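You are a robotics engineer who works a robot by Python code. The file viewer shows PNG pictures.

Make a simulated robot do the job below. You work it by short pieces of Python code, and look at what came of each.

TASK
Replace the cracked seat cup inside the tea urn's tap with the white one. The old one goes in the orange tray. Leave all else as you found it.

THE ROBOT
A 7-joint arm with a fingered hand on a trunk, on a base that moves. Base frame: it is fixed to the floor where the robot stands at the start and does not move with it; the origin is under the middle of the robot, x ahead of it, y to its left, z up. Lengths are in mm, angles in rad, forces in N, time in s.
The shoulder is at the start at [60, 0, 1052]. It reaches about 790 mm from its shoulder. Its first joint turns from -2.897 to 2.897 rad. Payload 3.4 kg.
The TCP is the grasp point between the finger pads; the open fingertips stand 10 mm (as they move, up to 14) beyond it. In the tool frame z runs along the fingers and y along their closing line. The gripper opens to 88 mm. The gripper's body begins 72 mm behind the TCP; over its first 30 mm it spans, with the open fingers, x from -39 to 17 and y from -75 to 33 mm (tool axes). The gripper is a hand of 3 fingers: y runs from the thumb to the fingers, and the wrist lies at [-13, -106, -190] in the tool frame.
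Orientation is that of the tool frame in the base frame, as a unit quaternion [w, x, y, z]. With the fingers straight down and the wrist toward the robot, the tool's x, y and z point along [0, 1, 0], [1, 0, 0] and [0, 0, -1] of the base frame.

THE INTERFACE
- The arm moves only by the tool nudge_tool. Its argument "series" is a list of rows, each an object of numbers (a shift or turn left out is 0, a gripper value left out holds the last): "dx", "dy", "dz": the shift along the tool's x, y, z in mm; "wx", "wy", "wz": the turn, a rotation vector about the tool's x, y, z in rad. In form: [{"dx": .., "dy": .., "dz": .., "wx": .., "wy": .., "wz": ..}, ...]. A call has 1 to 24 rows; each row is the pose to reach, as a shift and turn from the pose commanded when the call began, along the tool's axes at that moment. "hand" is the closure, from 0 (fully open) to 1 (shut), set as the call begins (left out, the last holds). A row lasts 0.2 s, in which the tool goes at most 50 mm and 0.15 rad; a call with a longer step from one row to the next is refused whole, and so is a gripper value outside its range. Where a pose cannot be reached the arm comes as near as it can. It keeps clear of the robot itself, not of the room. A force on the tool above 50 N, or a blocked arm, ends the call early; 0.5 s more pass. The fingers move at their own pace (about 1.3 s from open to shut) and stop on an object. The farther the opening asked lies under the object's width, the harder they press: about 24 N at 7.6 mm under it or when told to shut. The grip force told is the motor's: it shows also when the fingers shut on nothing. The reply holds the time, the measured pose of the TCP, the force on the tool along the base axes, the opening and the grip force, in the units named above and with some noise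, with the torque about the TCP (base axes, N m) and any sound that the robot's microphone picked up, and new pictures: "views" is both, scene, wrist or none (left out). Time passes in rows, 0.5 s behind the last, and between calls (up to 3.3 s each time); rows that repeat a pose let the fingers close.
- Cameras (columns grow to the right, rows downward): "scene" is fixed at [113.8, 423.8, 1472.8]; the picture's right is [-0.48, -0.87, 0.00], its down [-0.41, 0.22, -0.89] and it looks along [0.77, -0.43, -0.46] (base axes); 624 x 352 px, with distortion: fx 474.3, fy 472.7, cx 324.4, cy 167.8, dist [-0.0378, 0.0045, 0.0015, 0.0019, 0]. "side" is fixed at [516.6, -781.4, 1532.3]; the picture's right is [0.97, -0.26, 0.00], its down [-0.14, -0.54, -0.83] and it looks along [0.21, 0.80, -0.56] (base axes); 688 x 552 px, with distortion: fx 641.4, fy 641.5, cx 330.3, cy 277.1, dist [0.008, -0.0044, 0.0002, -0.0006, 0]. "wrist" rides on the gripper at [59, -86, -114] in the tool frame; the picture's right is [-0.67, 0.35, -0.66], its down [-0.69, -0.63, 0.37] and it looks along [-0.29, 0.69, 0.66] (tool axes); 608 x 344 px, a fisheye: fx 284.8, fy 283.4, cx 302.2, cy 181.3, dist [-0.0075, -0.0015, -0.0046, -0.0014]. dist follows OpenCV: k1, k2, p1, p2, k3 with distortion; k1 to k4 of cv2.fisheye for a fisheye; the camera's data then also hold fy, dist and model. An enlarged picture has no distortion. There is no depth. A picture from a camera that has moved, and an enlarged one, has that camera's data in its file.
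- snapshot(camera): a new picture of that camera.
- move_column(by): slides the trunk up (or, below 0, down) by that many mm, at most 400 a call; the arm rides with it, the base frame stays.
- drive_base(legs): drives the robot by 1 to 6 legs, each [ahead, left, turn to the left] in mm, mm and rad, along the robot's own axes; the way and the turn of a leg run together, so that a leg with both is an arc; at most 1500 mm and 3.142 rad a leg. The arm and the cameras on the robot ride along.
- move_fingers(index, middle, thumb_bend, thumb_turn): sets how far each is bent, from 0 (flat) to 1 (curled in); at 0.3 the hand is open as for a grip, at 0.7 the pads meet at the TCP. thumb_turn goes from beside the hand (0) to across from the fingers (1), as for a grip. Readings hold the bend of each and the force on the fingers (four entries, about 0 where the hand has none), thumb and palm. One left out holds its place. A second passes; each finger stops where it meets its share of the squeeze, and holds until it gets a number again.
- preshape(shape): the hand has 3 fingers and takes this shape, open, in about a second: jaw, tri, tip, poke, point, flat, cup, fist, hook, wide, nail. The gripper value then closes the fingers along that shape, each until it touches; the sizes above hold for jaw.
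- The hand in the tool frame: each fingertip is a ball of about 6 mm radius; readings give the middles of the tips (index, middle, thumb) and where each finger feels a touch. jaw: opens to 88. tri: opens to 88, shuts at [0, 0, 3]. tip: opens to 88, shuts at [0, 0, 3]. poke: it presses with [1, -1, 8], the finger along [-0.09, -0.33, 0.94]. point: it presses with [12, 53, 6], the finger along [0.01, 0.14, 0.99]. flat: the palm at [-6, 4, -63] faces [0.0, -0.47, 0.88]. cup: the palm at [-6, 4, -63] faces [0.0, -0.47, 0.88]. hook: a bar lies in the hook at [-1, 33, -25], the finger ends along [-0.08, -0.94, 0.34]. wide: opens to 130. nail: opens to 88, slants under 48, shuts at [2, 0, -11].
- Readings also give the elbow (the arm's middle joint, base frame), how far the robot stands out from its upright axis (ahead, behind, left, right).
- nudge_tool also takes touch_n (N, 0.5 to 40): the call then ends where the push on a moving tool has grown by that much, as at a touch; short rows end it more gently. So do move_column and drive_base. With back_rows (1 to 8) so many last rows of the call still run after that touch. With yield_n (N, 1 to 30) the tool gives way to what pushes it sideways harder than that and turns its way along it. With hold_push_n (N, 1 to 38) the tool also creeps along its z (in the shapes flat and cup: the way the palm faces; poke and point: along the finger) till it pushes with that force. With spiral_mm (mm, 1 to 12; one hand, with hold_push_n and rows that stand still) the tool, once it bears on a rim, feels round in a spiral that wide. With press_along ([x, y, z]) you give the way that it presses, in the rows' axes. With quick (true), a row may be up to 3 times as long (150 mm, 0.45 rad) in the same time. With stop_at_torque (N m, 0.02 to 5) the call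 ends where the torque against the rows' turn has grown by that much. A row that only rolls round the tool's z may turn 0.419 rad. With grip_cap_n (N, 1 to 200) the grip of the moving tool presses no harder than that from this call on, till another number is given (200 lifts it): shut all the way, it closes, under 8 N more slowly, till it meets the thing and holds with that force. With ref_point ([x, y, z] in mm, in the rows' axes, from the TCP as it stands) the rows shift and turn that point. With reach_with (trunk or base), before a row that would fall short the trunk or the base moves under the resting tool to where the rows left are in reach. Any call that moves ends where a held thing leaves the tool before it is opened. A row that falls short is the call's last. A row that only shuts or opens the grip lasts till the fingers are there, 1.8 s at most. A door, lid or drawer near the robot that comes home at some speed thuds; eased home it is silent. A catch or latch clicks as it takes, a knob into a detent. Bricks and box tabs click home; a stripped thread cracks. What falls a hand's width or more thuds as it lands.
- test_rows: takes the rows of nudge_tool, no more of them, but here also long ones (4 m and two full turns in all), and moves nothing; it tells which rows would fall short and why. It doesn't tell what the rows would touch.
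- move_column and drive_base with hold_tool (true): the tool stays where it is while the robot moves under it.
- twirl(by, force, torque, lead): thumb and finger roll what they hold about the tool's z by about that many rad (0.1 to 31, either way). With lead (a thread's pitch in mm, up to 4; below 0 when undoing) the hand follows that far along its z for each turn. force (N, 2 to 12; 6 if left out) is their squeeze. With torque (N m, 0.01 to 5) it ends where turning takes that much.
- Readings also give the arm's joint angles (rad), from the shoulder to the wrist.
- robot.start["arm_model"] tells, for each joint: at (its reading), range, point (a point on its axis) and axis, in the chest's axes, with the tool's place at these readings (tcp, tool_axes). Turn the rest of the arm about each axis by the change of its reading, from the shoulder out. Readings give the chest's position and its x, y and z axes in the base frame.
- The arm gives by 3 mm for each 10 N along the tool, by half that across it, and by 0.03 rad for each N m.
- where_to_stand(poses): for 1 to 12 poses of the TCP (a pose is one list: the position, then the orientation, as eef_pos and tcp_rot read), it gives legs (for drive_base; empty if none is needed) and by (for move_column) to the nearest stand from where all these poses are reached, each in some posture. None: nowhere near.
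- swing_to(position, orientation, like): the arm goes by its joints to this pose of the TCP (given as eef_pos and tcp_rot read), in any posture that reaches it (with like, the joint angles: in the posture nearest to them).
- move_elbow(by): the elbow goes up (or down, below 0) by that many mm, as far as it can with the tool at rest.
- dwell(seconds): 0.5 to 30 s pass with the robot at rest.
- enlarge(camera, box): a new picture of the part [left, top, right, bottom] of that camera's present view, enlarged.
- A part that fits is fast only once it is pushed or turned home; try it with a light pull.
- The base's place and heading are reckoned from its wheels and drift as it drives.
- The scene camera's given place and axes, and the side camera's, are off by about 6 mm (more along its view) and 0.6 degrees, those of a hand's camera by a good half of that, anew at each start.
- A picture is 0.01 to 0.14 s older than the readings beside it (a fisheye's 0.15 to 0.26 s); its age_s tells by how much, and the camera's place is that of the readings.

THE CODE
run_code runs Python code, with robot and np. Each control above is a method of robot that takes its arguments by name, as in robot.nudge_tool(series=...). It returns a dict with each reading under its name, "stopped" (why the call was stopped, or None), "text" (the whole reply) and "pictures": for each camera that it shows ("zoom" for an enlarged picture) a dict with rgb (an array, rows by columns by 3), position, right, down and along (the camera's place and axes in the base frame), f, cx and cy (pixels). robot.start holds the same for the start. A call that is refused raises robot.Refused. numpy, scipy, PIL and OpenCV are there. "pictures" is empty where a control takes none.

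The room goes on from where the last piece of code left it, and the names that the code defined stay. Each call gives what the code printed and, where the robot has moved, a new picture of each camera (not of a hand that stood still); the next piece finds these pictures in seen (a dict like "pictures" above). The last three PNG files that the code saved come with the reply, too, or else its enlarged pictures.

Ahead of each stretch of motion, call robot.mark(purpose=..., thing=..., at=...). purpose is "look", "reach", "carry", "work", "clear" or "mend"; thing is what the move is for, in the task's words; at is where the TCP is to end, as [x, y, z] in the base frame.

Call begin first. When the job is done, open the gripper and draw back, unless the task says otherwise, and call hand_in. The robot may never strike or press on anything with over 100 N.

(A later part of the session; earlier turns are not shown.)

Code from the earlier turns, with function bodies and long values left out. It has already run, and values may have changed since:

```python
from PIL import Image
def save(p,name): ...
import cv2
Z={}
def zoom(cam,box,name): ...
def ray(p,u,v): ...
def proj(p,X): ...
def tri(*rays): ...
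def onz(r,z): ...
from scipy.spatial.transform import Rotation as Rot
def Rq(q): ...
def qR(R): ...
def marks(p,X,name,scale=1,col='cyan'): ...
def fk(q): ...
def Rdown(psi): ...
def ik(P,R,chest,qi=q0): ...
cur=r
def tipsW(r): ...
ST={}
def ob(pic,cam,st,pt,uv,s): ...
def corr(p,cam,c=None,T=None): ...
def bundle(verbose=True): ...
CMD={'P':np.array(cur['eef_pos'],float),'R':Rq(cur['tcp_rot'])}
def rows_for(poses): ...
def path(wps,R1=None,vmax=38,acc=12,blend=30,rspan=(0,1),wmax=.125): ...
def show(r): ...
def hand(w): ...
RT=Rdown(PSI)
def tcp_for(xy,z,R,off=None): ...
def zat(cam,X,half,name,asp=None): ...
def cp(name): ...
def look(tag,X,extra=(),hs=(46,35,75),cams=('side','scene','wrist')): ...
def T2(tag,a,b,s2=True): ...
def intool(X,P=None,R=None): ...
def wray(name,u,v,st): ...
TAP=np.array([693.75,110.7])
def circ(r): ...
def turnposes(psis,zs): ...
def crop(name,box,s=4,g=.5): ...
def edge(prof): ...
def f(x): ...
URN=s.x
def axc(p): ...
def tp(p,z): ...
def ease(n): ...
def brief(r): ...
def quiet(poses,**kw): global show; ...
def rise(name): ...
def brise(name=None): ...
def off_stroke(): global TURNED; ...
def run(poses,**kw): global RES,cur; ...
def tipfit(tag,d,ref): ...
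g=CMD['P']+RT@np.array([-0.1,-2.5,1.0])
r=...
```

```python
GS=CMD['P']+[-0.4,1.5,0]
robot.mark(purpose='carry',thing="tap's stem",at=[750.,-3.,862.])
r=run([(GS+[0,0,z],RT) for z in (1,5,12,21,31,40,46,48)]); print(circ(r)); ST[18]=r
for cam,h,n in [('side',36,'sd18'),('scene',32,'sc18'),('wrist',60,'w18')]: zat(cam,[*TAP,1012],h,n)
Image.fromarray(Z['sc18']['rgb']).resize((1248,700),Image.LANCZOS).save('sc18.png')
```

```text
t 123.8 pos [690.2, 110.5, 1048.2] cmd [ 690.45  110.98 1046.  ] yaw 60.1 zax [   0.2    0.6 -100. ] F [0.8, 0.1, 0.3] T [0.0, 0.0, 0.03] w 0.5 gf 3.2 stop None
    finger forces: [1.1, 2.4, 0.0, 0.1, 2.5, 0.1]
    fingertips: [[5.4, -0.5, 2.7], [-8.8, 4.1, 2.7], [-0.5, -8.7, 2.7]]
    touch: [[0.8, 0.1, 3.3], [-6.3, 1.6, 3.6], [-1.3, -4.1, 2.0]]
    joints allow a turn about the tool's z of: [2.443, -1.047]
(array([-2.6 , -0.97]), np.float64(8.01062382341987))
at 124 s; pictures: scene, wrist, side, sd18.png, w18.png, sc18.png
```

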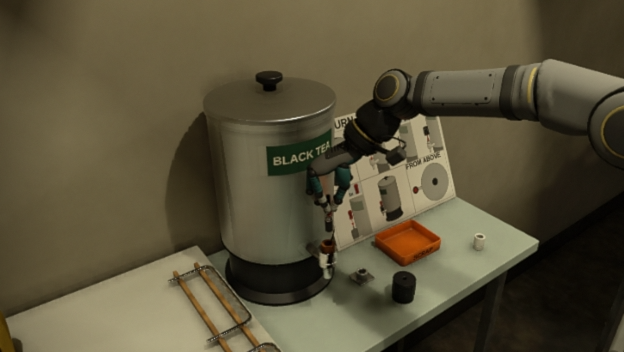

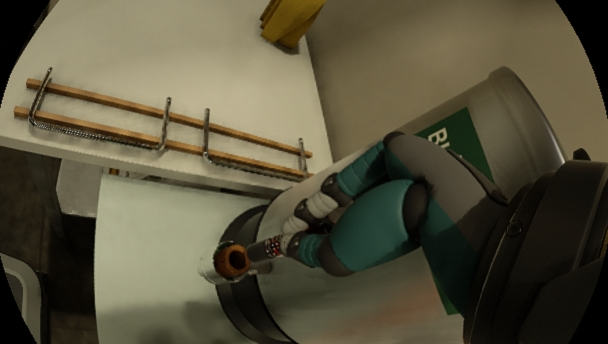

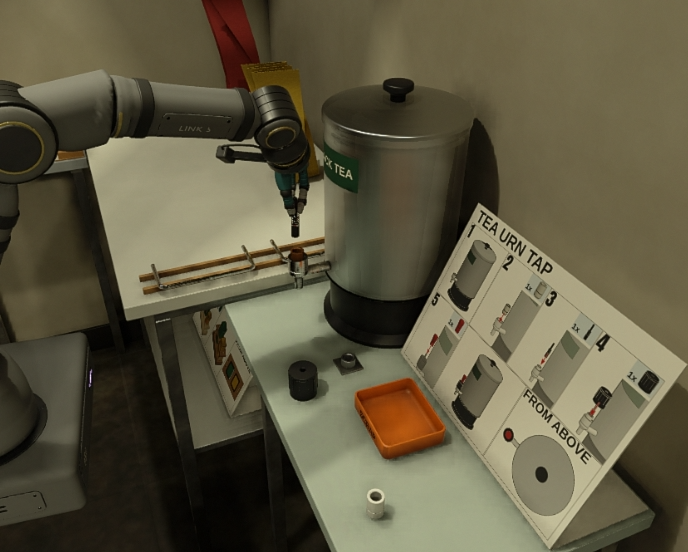

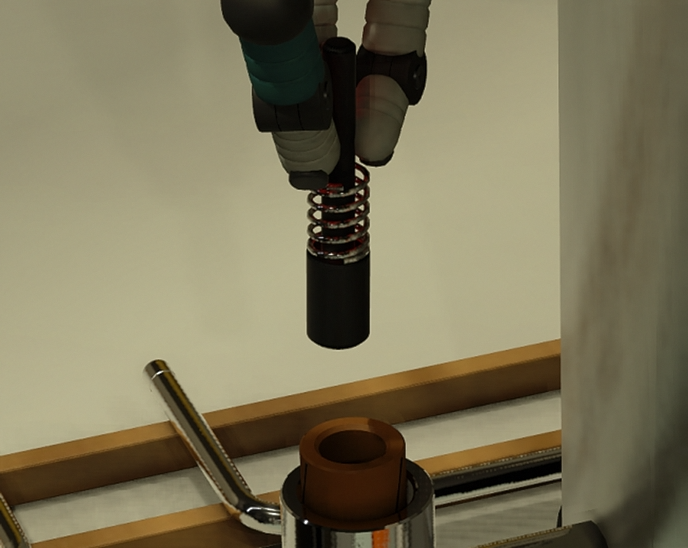

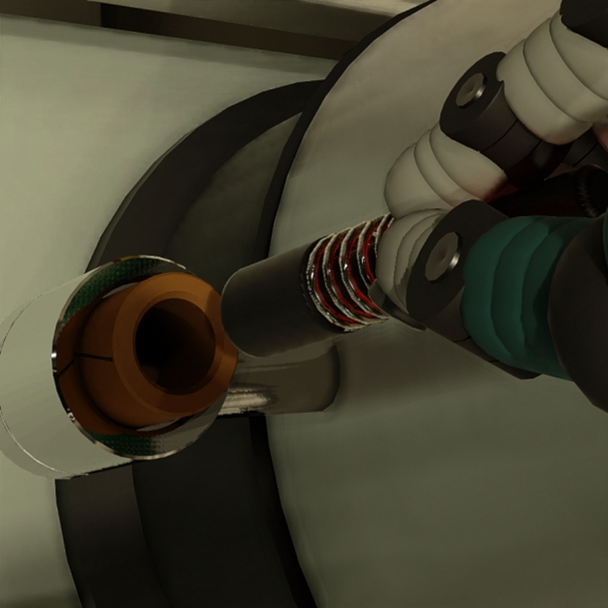

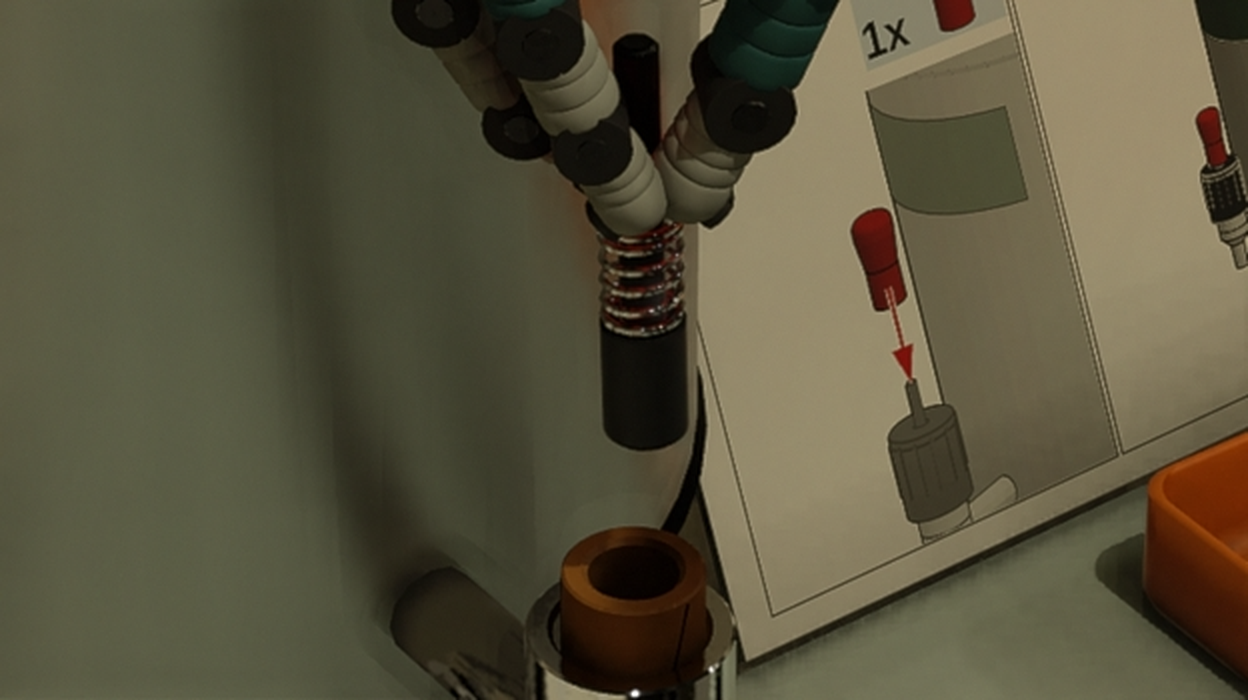

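```python
top,e1=T2(18,(339,44),(636,43)); foot,e2=T2(18,(338,333.5),(645,427.5)); cupt,e3=T2(18,(352.5,446),(633,570))
print(top,foot,e1,e2,'cup',cupt,e3); ax=(top-foot)/np.linalg.norm(top-foot); print('len',np.linalg.norm(top-foot),'lean deg',np.degrees(ax[:2]))
FT=intool(foot); AT=CMD['R'].T@ax; print('foot in tool',FT,AT)
def upright(psi,at):
    R=Rdown(psi); a=R@at; w=np.cross(a,[0,0,1.]); s=np.linalg.norm(w)
    return Rot.from_rotvec(w/s*np.arcsin(s)).as_matrix()@R if s>1e-9 else R
ST_X=tri(ray(corr(Z['sd_stand'],'side'),326,222),ray(corr(Z['sc_tap'],'scene'),430,265))[0]; print('stand',ST_X)
RS=upright(52,AT)
g=ST_X+[0,0,12]-RS@FT; print(g)
pp=path([CMD['P']+[-2,-70,0],[g[0]-12,g[1]-12,950],g+[0,0,30],g],RS,blend=40,vmax=28,acc=7)
print(np.array([p for p,_ in pp])); print([round(np.linalg.norm(p[:2]-URN[:2])-URN[2]) for p,_ in pp])
print(robot.test_rows(series=rows_for(pp))['text'])
```

```text
[ 693.26  110.2  1068.51] [690.9  109.91 999.09] [0.23181337143328035, 0.23181337143342282] [0.23466903659889568, 0.2346690365990792] cup [693.5  110.57 969.79] [0.11045881001666086, 0.11045881001685626]
len 69.45795207786695 lean deg [1.95 0.24]
foot in tool [-0.92 -0.71 46.91] [-0.03  0.02 -1.  ]
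stand [752.54  -3.25 817.69]
[750.64  -2.09 876.55]
[[ 690.27  104.55 1046.  ]
 [ 689.9    91.68 1046.  ]
 [ 689.43   72.38 1045.85]
 [ 692.13   47.82 1039.55]
 [ 700.05   29.28 1023.87]
 [ 710.46   16.83 1003.91]
 [ 721.1     5.16  983.56]
 [ 731.59   -5.04  962.42]
 [ 741.2    -9.53  939.1 ]
 [ 747.92   -4.82  914.79]
 [ 750.52   -2.22  895.86]
 [ 750.64   -2.09  882.99]
 [ 750.64   -2.09  876.55]]
[63, 66, 71, 78, 81, 79, 78, 78, 74, 66, 63, 63, 63]
every row is in reach
fingertips at the last pose, as now bent (base frame): [[746.0, 0.0, 875.0], [760.0, -5.0, 875.0], [745.0, -10.0, 876.0]]
at 124 s; pictures: scene, wrist, side
```

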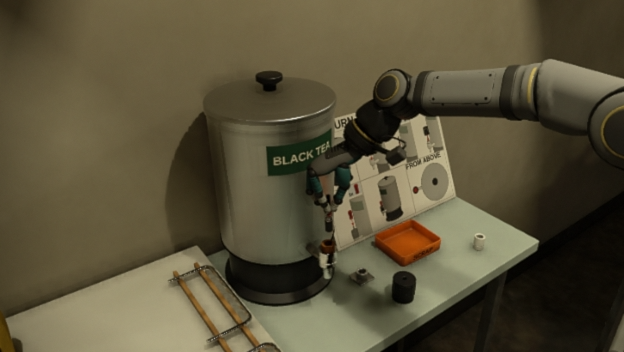

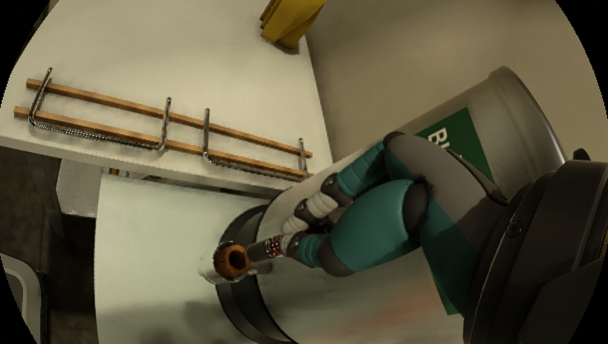

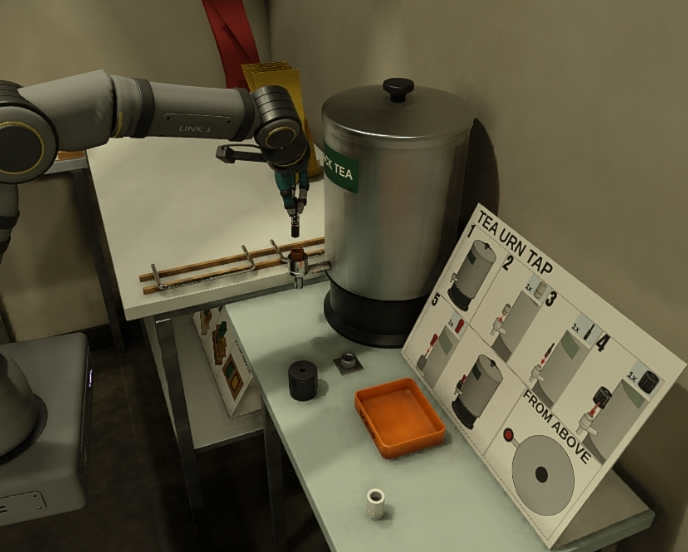

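```python
r=run(pp); print(circ(r),r['joint angles']); ST[19]=r
for cam,h,n in [('side',36,'sd19'),('scene',26,'sc19'),('wrist',50,'w19')]: zat(cam,ST_X+[0,0,36 if cam!='wrist' else 15],h,n)
def big(n): Image.fromarray(Z[n]['rgb']).resize((1248,700),Image.LANCZOS).save(n+'.png')
big('sc19')
```

```text
t 126.7 pos [750.7, 0.5, 878.1] cmd [750.64  -2.09 876.55] yaw 52.1 zax [  4.   -0.1 -99.9] F [-0.1, -0.3, -0.6] T [0.0, 0.0, 0.0] w 0.5 gf 5.0 stop None
    finger forces: [0.8, 3.1, 0.0, 0.0, 3.1, 0.0]
    fingertips: [[4.9, -0.6, 2.4], [-9.2, 4.0, 3.0], [0.0, -7.0, 2.0]]
    touch: [[-0.3, -1.0, 2.6], [-7.4, 1.4, 3.2], [-1.6, -4.1, 1.4]]
    joints allow a turn about the tool's z of: [2.793, -1.047]
(array([-2.67,  0.12]), np.float64(7.600284902872374)) [0.115, 0.707, 0.173, 1.525, 0.745, 0.59, -1.487]
at 127 s; pictures: scene, wrist, side, sd19.png, w19.png, sc19.png
```

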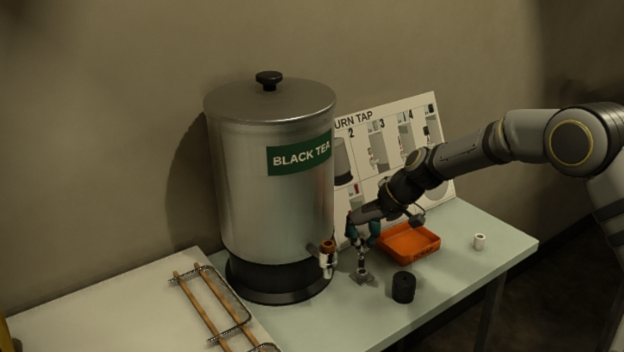

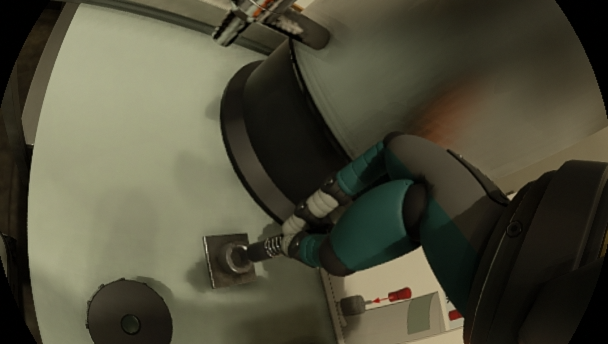

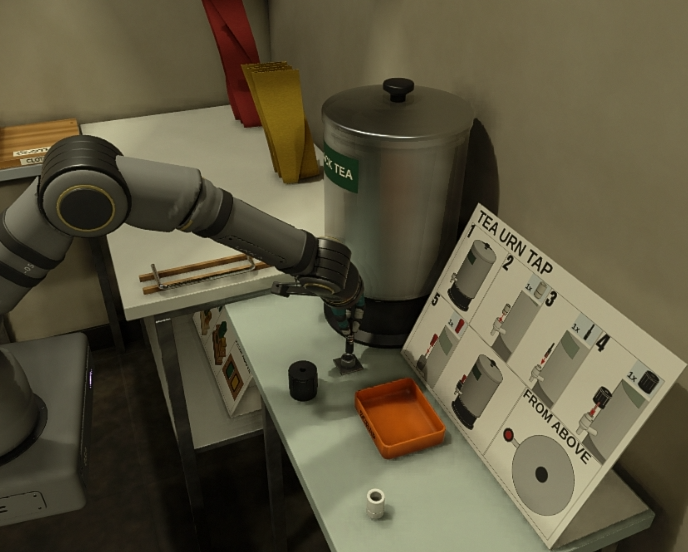

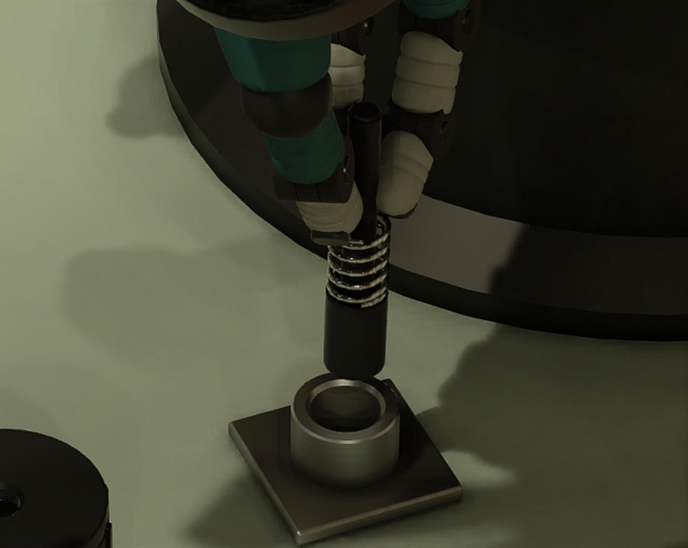

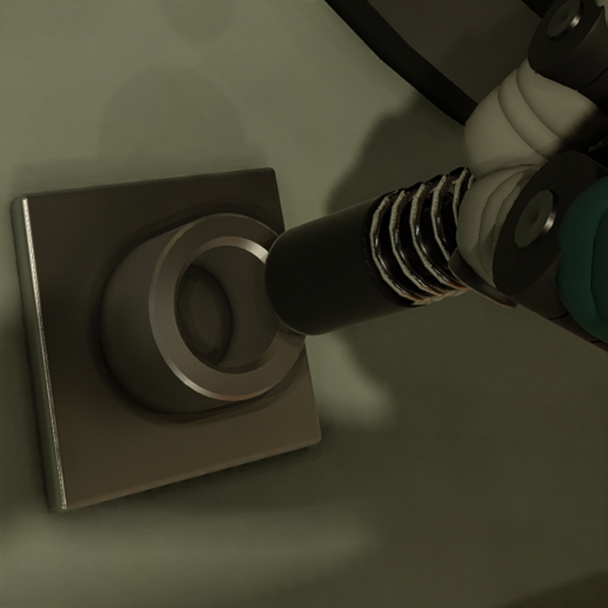

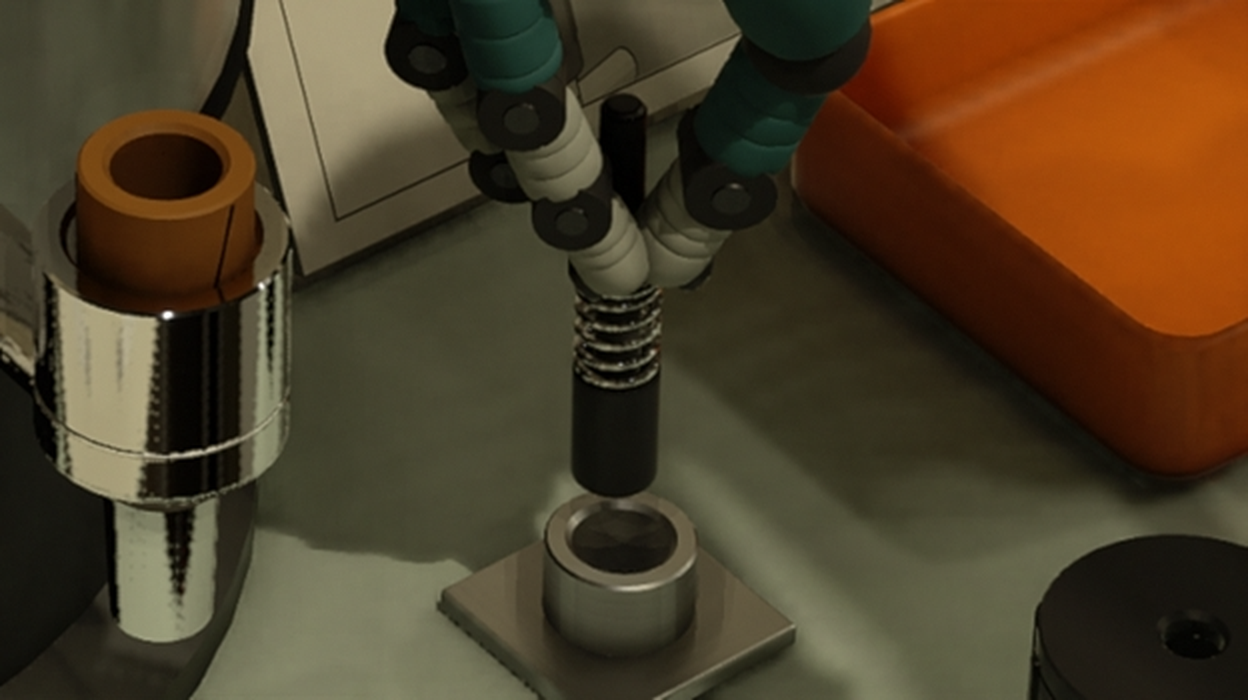

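```python
top,e1=T2(19,(365,110),(624,103)); foot,e2=T2(19,(354.5,360),(614,470)); hole,e3=T2(19,(345.5,405.5),(620,537))
print(top,foot,hole,e1,e2,e3); ax=(top-foot)/np.linalg.norm(top-foot); print('len',np.linalg.norm(top-foot),'lean deg',np.degrees(ax[:2]),'offset',hole-foot)
```

```text
[755.72  -2.51 899.07] [754.59  -2.59 829.68] [752.7   -3.07 817.4 ] [0.100816863726969, 0.10081686372710708] [0.22489541867188098, 0.22489541867186696] [0.09284538456436875, 0.09284538456409615]
len 69.40486411056708 lean deg [0.93 0.07] offset [ -1.89  -0.48 -12.27]
at 127 s; pictures: none, as the robot has not moved
```

```python
b=CMD['P']+[-2.0,-0.5,0]
r=run([(b+[0,0,-z],RS) for z in (2,6,10,14,18,22,25,26)],touch_n=2); print(circ(r)); ST[20]=r
for cam,h,n in [('side',36,'sd20'),('scene',26,'sc20')]: zat(cam,ST_X+[0,0,36],h,n)
big('sc20')
```

```text
t 129.1 pos [748.3, -3.6, 854.6] cmd [748.64  -2.59 854.6 ] yaw 52.1 zax [  4.   -0.1 -99.9] F [-0.5, 0.1, 1.9] T [0.03, 0.01, 0.0] w 0.0 gf 4.9 stop stopped in row 8: the force on the tool changed by as much as was asked; the commanded pose now lies on the row's line, as far along as the tool got
    finger forces: [1.3, 4.5, 0.0, 0.0, 4.4, 0.1]
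    fingertips: [[4.6, -1.5, 2.2], [-9.1, 3.7, 2.6], [0.0, -7.0, 2.0]]
    touch: [[0.5, -1.7, 2.1], [-6.4, 1.8, 3.6], [-2.1, -4.1, 2.1]]
    joints allow a turn about the tool's z of: [2.793, -1.047]
    stopped in row 8: the force on the tool changed by as much as was asked; the commanded pose now lies on the row's line, as far along as the tool got
(array([-2.69, -0.07]), np.float64(7.433368947098244))
at 129 s; pictures: scene, wrist, side, sd20.png, sc20.png
```

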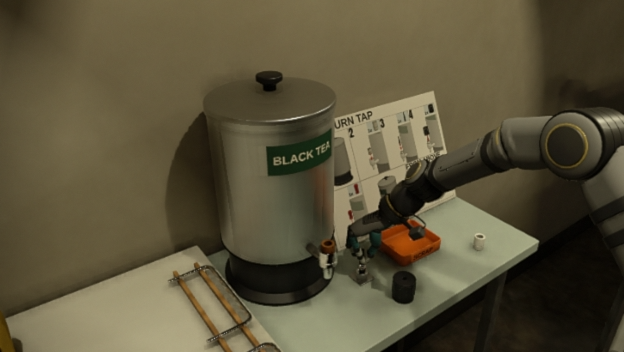

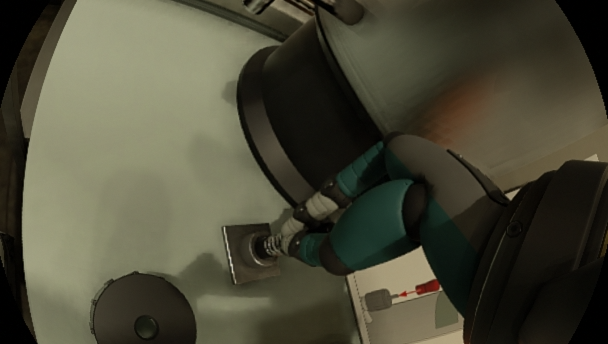

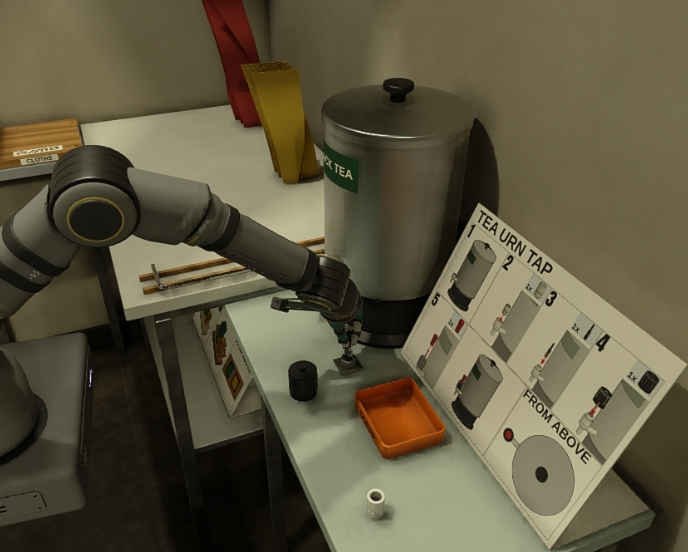

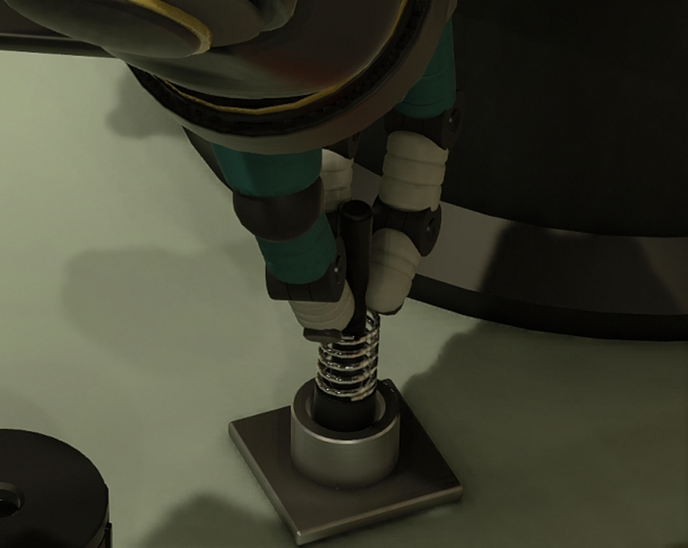

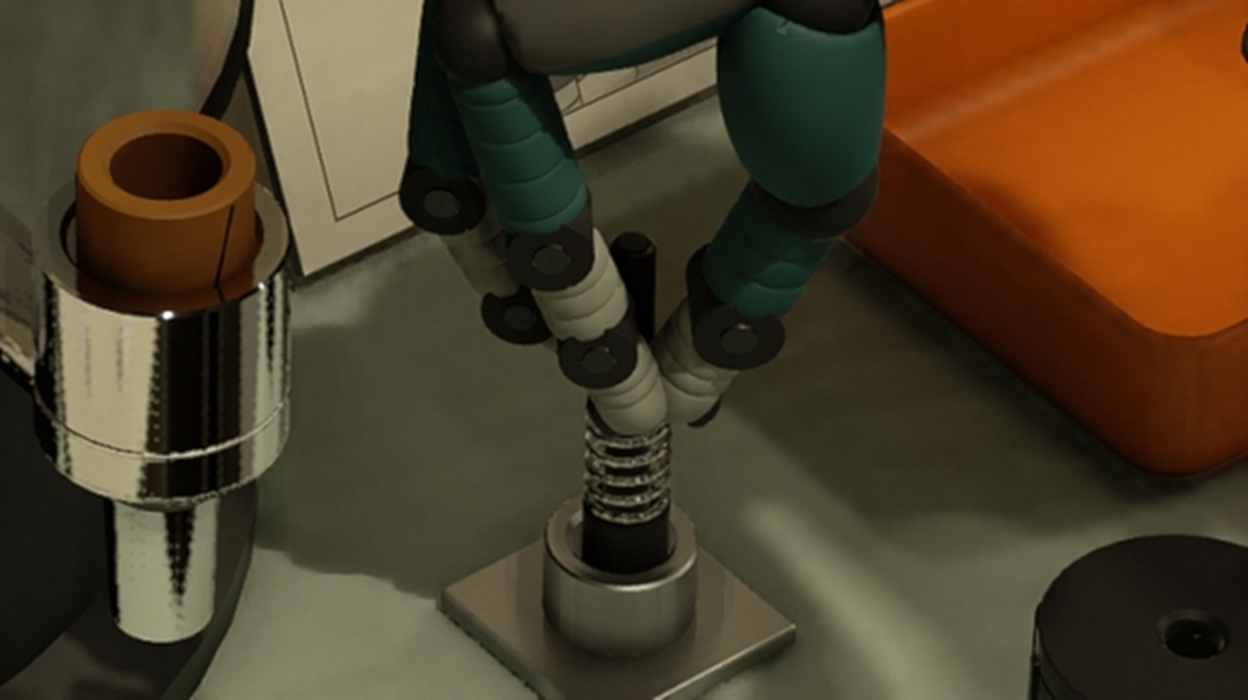

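```python
SPARK=CMD['P'].copy(); print(T2(20,(357,209),(632,243)))
robot.mark(purpose='clear',thing="tap's stem",at=[float(x) for x in SPARK+[0,0,40]])
r=run([(SPARK,RS)]+[(SPARK+[0,0,z],RS) for z in (7,22,40)],hand=hand(37),grip_cap_n=13)
CUPT=np.array([693.5,110.6]); XO=-0.2
g=tcp_for(CUPT,969,RT)+RT@np.array([0,-0.8,0])
robot.mark(purpose='reach',thing="cracked seat cup",at=[float(x) for x in g])
pp=path([[700,45,992],[g[0],g[1],1000],g],RT,blend=18,vmax=34,acc=10,rspan=(0,.7))
r=run(pp); ST[21]=r; print(r['joint angles'])
for cam,h,n in [('side',30,'sd21'),('scene',24,'sc21')]: zat(cam,[*TAP,972],h,n)
big('sc21')
```

```text
(array([754.02,  -3.85, 873.49]), [0.13673263997112983, 0.13673263997101498])
t 131.5 pos [748.9, -3.4, 893.3] cmd [748.64  -2.59 894.6 ] yaw 52.1 zax [  4.   -0.1 -99.9] F [0.4, 0.2, 0.4] T [-0.03, -0.02, -0.01] w 37.9 gf 0.1 stop None
    finger forces: [0.0, 0.0, 0.1, 0.0, 0.1, 0.0]
    fingertips: [[4.7, 24.4, 3.0], [-9.0, 24.6, 3.2], [0.4, -24.6, 2.7]]
    joints allow a turn about the tool's z of: [2.793, -1.047]
t 133.7 pos [692.4, 108.8, 968.6] cmd [692.93 110.01 969.  ] yaw 60.1 zax [   0.2   -0.1 -100. ] F [-0.3, 0.1, 0.2] T [0.0, 0.01, 0.01] w 37.9 gf 0.0 stop None
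    finger forces: [0.0, 0.1, 0.1, 0.1, 0.0, 0.1]
    fingertips: [[4.7, 24.4, 3.0], [-9.0, 24.6, 3.2], [0.4, -24.6, 2.7]]
    joints allow a turn about the tool's z of: [2.793, -1.222]
[-0.094, 0.466, 0.201, 1.588, 0.569, 0.7, -1.162]
at 134 s; pictures: scene, wrist, side, sd21.png, sc21.png
```

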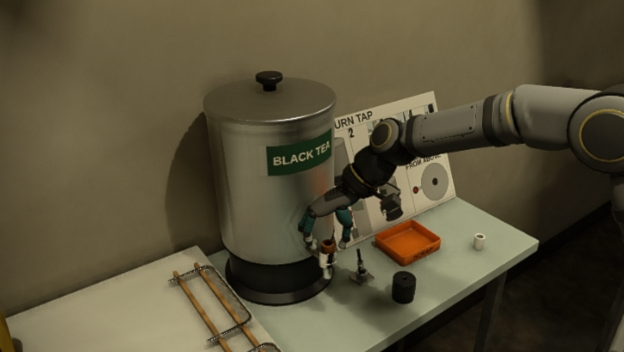

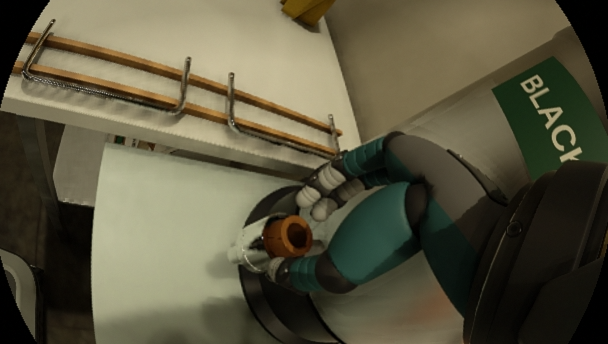

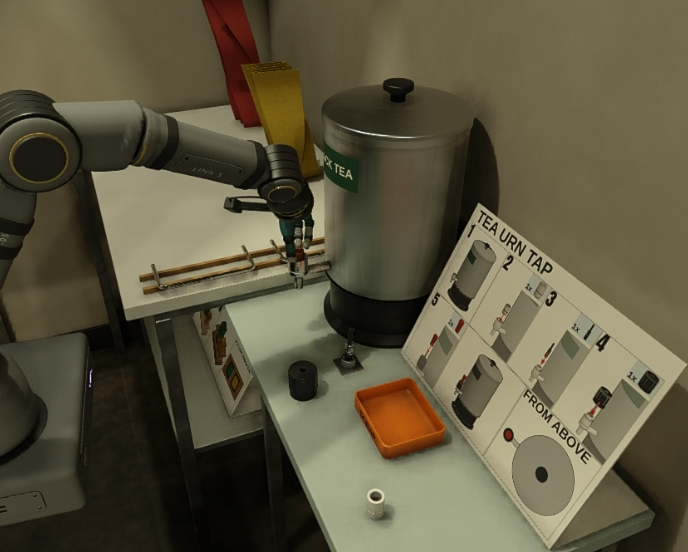

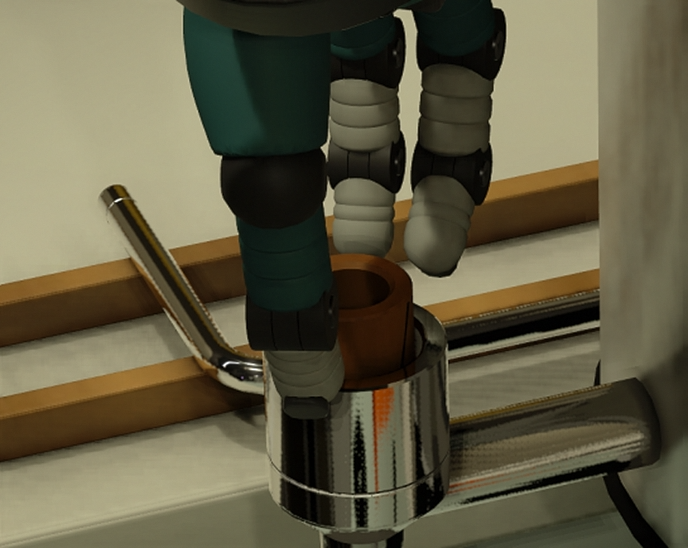

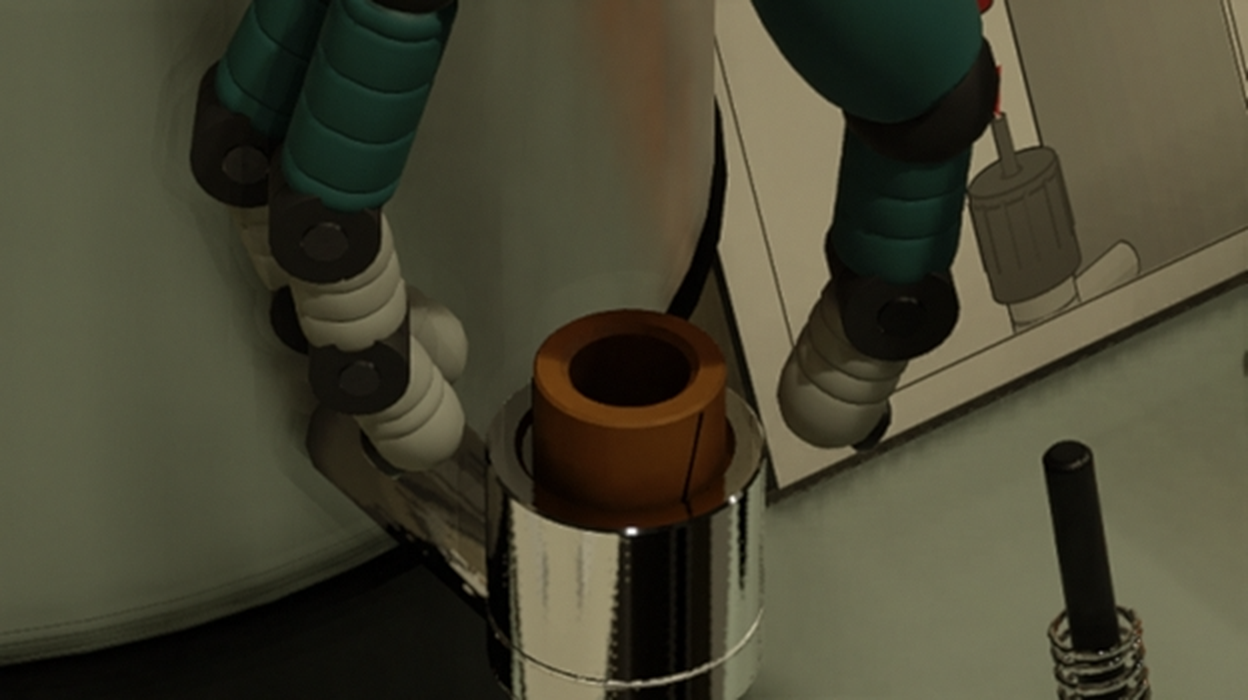

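```python
o=tipfit(21,{'index':((363,228),(417,423)),'middle':((435,246),(422,342)),'thumb':((307,372),(833,394)),'cup':((350,287),(631,367))},[*CUPT,970])
```

```text
index [701.03 135.86 966.26] tool [ 5.91 26.44  2.74] 0.7
middle [713.73 127.97 966.01] tool [-9.04 25.96  2.99] 0.36
thumb [680.9   89.52 966.56] tool [  0.17 -23.76   2.44] 0.22
cup [693.41 110.49 970.01] tool [-0.18  0.65 -1.01] 0.31
ref [-0.2  0.8 -1. ]
at 134 s; pictures: none, as the robot has not moved
```

```python
GC=CMD['P']+RT@np.array([0,-0.7,2.0])
r=run([(GC,RT)]*5,hand=hand(10),grip_cap_n=11); print(circ(r)); ST[22]=r
robot.mark(purpose='work',thing="cracked seat cup",at=[float(x) for x in GC+[0,0,34]])
r=run([(GC+[0,0,z],RT) for z in (1.5,3.5,6,9)],touch_n=12); print(circ(r))
for cam,h,n in [('side',30,'sd22'),('scene',24,'sc22')]: zat(cam,[*TAP,972],h,n)
big('sc22')
```

```text
t 134.9 pos [693.2, 109.5, 965.8] cmd [692.58 109.4  967.  ] yaw 60.1 zax [   0.4    0.1 -100. ] F [1.4, 1.9, 2.1] T [0.02, -0.02, -0.02] w 19.5 gf 11.0 stop None
    mean force: [1.26, 1.35, 1.94]
    finger forces: [8.4, 3.7, 0.1, 0.0, 9.2, 0.0]
    fingertips: [[5.4, 14.5, 3.1], [-8.6, 15.2, 2.8], [0.1, -15.4, 2.0]]
    touch: [[1.9, 14.1, 7.8], [-5.9, 15.2, 9.1], [-2.0, -15.7, 8.7]]
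    joints allow a turn about the tool's z of: [2.793, -1.222]
(array([-2.32,  0.45]), np.float64(16.032411857550382))
t 136.2 pos [691.6, 108.4, 975.0] cmd [692.58 109.4  976.  ] yaw 60.1 zax [   0.4   -0.1 -100. ] F [0.7, 0.6, 0.4] T [-0.01, -0.03, 0.0] w 18.7 gf 7.8 stop None
    finger forces: [5.5, 1.1, 0.0, 0.1, 6.1, 0.1]
    fingertips: [[5.7, 15.3, 2.8], [-8.9, 13.5, 3.1], [-0.8, -14.7, 1.5]]
    touch: [[5.0, 11.2, 3.4], [-6.3, 10.1, 3.1], [-0.8, -10.9, 1.3]]
    joints allow a turn about the tool's z of: [2.618, -1.222]
(array([0.07, 0.81]), np.float64(15.539252185026179))
at 136 s; pictures: scene, wrist, side, sd22.png, sc22.png
```

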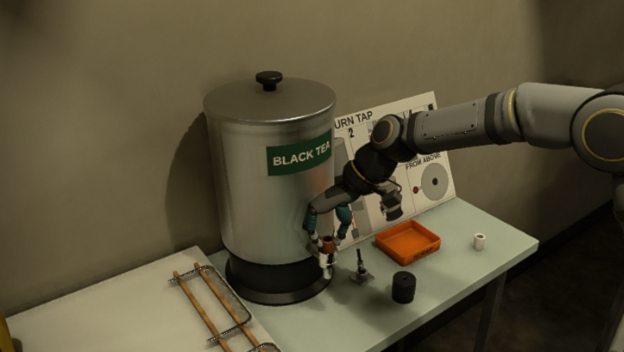

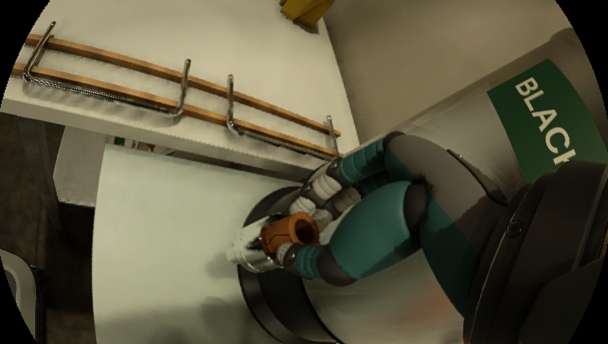

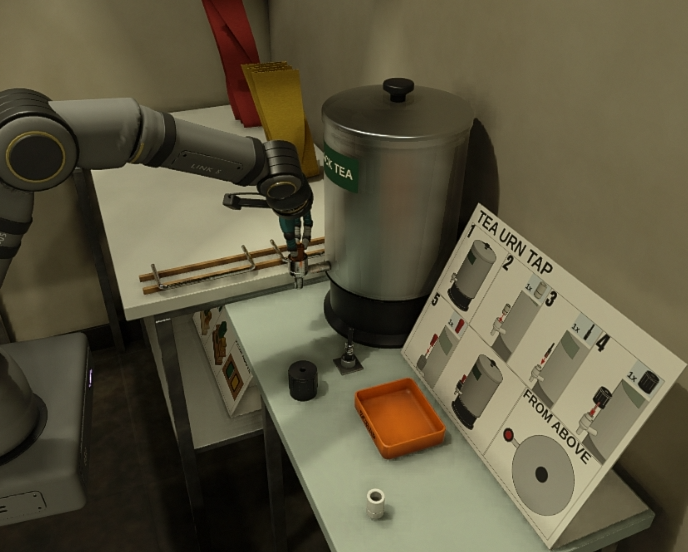

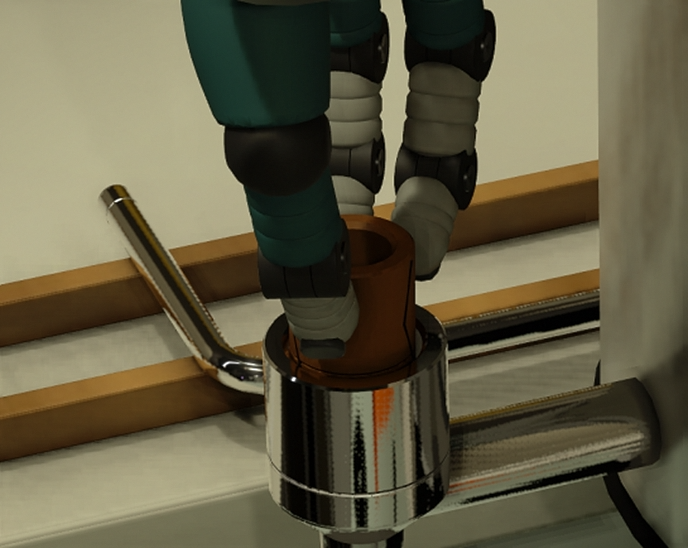

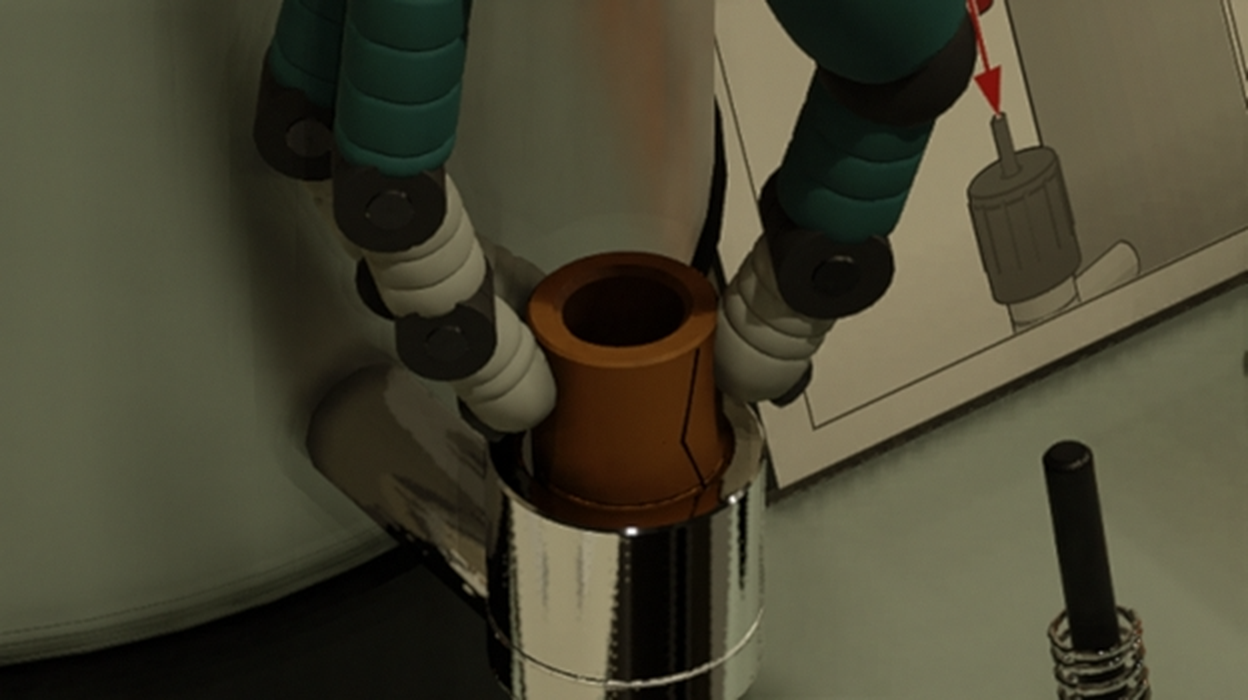

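```python
zoom('side',[340,370,455,465],'sd_tray2'); zoom('scene',[365,210,455,275],'sc_tray2')
Sd2=corr(seen['side'],'side')
cs=[onz(ray(Sd2,*px),830) for px in [(356,391),(410,378),(445,428),(387,445)]]; print(np.array(cs),np.mean(cs,0))
TR=np.mean(cs,0)[:2]+[-6,0]
RTr=Rdown(15)
robot.mark(purpose='carry',thing="cracked seat cup",at=[float(TR[0]),float(TR[1]),834.])
c=CMD['P'].copy()
lift=[(c+[0,0,z],RT) for z in (4,11,20)]
keep=dict(CMD); CMD['P']=lift[-1][0]
rest=path([c+[0,0,44],[705,-20,985],[TR[0],TR[1],915],[TR[0],TR[1],843]],RTr,blend=30,vmax=32,acc=12,rspan=(0.15,0.85))
CMD.update(keep); pp=lift+rest
print(np.array([p for p,_ in pp])); t=robot.test_rows(series=rows_for(pp))['text']; print(t)
assert 'every row' in t
r=run(pp,grip_cap_n=8); print(circ(r),r['joint angles'])
if not r['stopped']:
    r=run([(np.array([*TR,z]),RTr) for z in (840,837,834.5,832.5,830.5,828.5,826.5)],touch_n=2)
ST[23]=r
for cam,h,n in [('side',46,'sd23'),('scene',32,'sc23')]: zat(cam,[*TR,830],h,n)
```

```text
[[ 738.66  -95.66  830.  ]
 [ 830.27  -89.23  830.  ]
 [ 842.56 -201.2   830.  ]
 [ 750.45 -210.17  830.  ]] [ 790.48 -149.07  830.  ]
[[ 692.58  109.4   980.  ]
 [ 692.58  109.4   987.  ]
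 [ 692.58  109.4   996.  ]
 [ 692.58  109.4  1007.68]
 [ 694.39   90.46 1014.44]
 [ 697.28   60.43 1006.75]
 [ 700.15   30.49  998.66]
 [ 703.3     0.62  990.43]
 [ 711.26  -27.56  980.06]
 [ 724.98  -52.44  967.4 ]
 [ 739.81  -76.52  954.35]
 [ 754.63 -100.6   941.29]
 [ 769.46 -124.68  928.23]
 [ 781.63 -144.43  908.31]
 [ 784.48 -149.07  878.04]
 [ 784.48 -149.07  854.68]
 [ 784.48 -149.07  843.  ]]
every row is in reach
fingertips at the last pose, as now bent (base frame): [[796.0, -141.0, 839.0], [800.0, -155.0, 839.0], [770.0, -153.0, 839.0]]
t 140.2 pos [783.1, -148.6, 842.3] cmd [ 784.48 -149.07  843.  ] yaw 15.0 zax [   0.3    0.  -100. ] F [-0.2, -0.1, 0.4] T [0.02, 0.02, -0.01] w 17.2 gf 6.1 stop None
    finger forces: [2.7, 0.3, 0.0, 0.0, 2.9, 0.0]
    fingertips: [[4.7, 14.7, 3.6], [-8.9, 13.5, 3.1], [1.8, -16.4, 2.4]]
    touch: [[4.4, 9.1, 4.5], [-5.6, 10.7, 3.2], [-0.2, -11.4, 3.1]]
    joints allow a turn about the tool's z of: [1.92, -1.047]
(array([-0.81, -0.47]), np.float64(16.14209866929139)) [0.222, 0.789, 0.037, 1.501, 0.782, 0.356, -1.138]
t 141.6 pos [784.0, -150.3, 834.7] cmd [ 784.48 -149.07  834.7 ] yaw 15.0 zax [   0.4   -0.1 -100. ] F [-1.3, 0.8, 0.7] T [0.01, -0.03, -0.01] w 18.6 gf 7.1 stop stopped in row 5: the force on the tool changed by as much as was asked; the commanded pose now lies on the row's line, as far along as the tool got
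    finger forces: [4.7, 1.6, 0.1, 0.0, 5.8, 0.1]
    fingertips: [[4.8, 14.2, 3.3], [-8.9, 13.5, 3.1], [0.3, -16.1, 2.0]]
    touch: [[3.8, 10.0, 3.1], [-6.7, 10.2, 3.5], [-0.3, -11.0, 2.3]]
    joints allow a turn about the tool's z of: [2.094, -1.047]
    stopped in row 5: the force on the tool changed by as much as was asked; the commanded pose now lies on the row's line, as far along as the tool got
at 142 s; pictures: scene, wrist, side, sc_tray2.png, sd23.png, sc23.png
```

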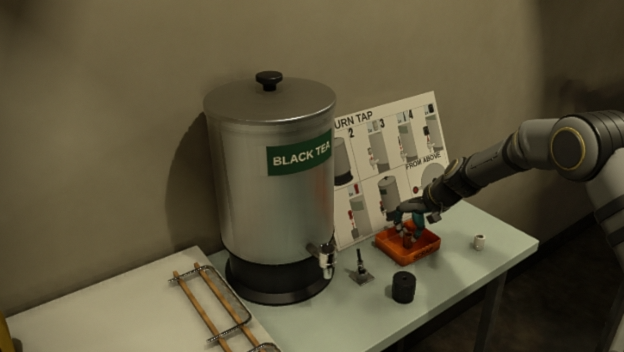

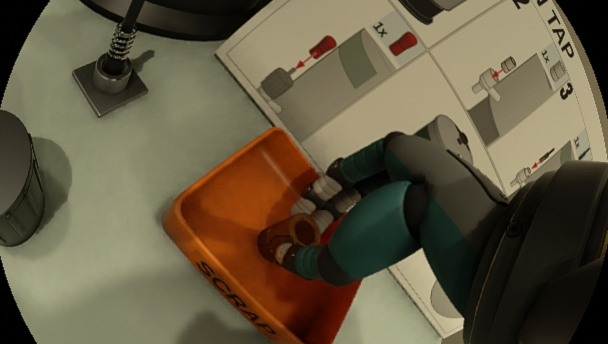

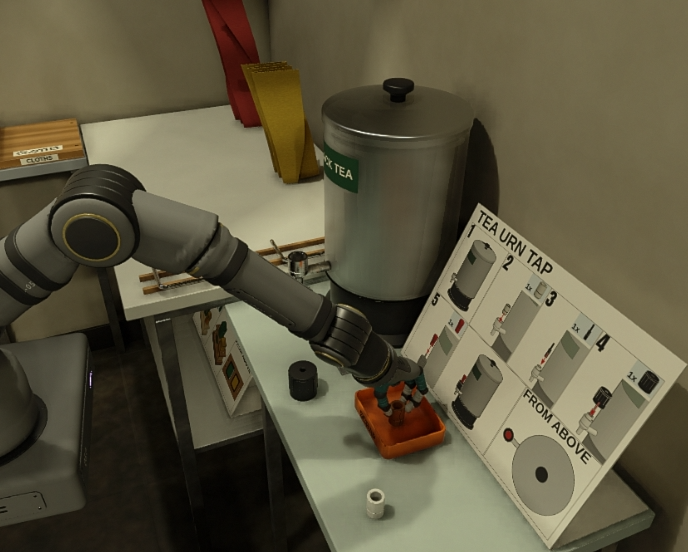

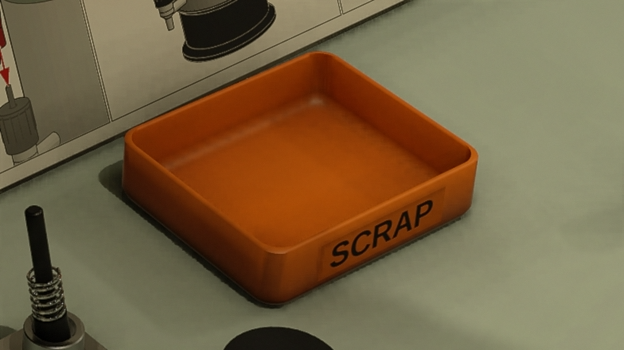

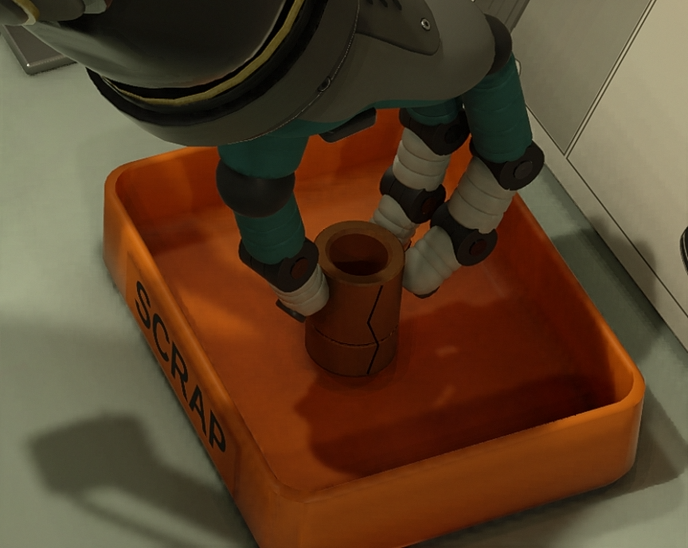

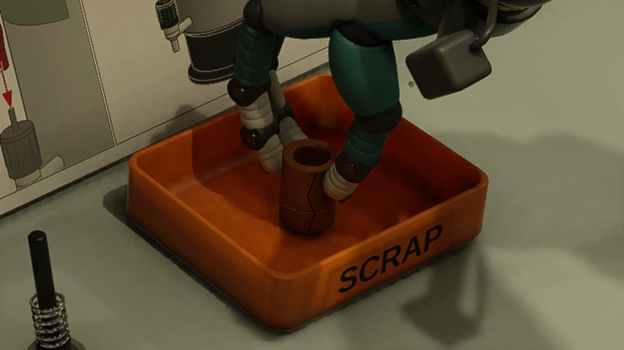

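```python
c=CMD['P'].copy()
robot.mark(purpose='clear',thing="cracked seat cup",at=[float(x) for x in c+[0,0,30]])
r=run([(c,RTr)]+[(c+[0,0,z],RTr) for z in (6,18,30)],hand=hand(37))
WC=tri(ray(corr(Z['sd_cup'],'side'),351,193),ray(corr(Z['sc_cup'],'scene'),361,131))[0]; print(WC)
RW=Rdown(45)
g=tcp_for(WC[:2],833.5,RW)+RW@np.array([0,-1.0,0])
robot.mark(purpose='reach',thing="white seat cup",at=[float(x) for x in g])
pp=path([[g[0],g[1],872],g],RW,blend=20,vmax=32,acc=10,rspan=(0,.75))
t=robot.test_rows(series=rows_for(pp))['text']; print(t); assert 'every row' in t
r=run(pp); ST[24]=r; print(r['joint angles'])
for cam,h,n in [('side',40,'sd24'),('scene',20,'sc24'),('wrist',50,'w24')]: zat(cam,WC,h,n)
big('sc24')
def reds(p):
    a=p['rgb'].astype(float); m=((a[...,0]>2.6*a[...,1])&(a[...,0]>2.2*a[...,2])&(a[...,0]>16)).astype(np.uint8)
    n,l,st,ce=cv2.connectedComponentsWithStats(m); return [(ce[i].round().tolist(),int(st[i,4])) for i in range(1,n) if st[i,4]>3]
```

```text
t 143.9 pos [785.1, -150.1, 865.5] cmd [ 784.48 -149.07  864.7 ] yaw 15.0 zax [   0.3    0.  -100. ] F [-0.4, -1.4, -0.1] T [-0.02, 0.02, 0.03] w 36.4 gf 0.0 stop None
    finger forces: [0.0, 0.1, 0.0, 0.0, 0.0, 0.0]
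    fingertips: [[5.0, 24.6, 4.2], [-9.0, 24.2, 3.3], [-0.6, -25.3, 2.0]]
    joints allow a turn about the tool's z of: [1.92, -1.047]
[ 707.53 -290.62  834.12]
every row is in reach
fingertips at the last pose, as now bent (base frame): [[720.0, -271.0, 830.0], [730.0, -281.0, 831.0], [689.0, -310.0, 831.0]]
t 146.3 pos [708.8, -290.9, 833.4] cmd [ 706.68 -291.19  833.5 ] yaw 45.1 zax [   0.3    0.3 -100. ] F [0.2, 0.2, -0.5] T [0.0, 0.04, -0.03] w 36.4 gf 0.2 stop None
    finger forces: [0.1, 0.1, 0.0, 0.0, 0.0, 0.0]
    fingertips: [[5.0, 24.6, 4.2], [-9.0, 24.2, 3.3], [-0.6, -25.3, 2.0]]
    joints allow a turn about the tool's z of: [3.316, -0.698]
[0.695, 0.927, 0.161, 1.29, 0.663, 0.916, -1.799]
at 146 s; pictures: scene, wrist, side, sd24.png, w24.png, sc24.png
```

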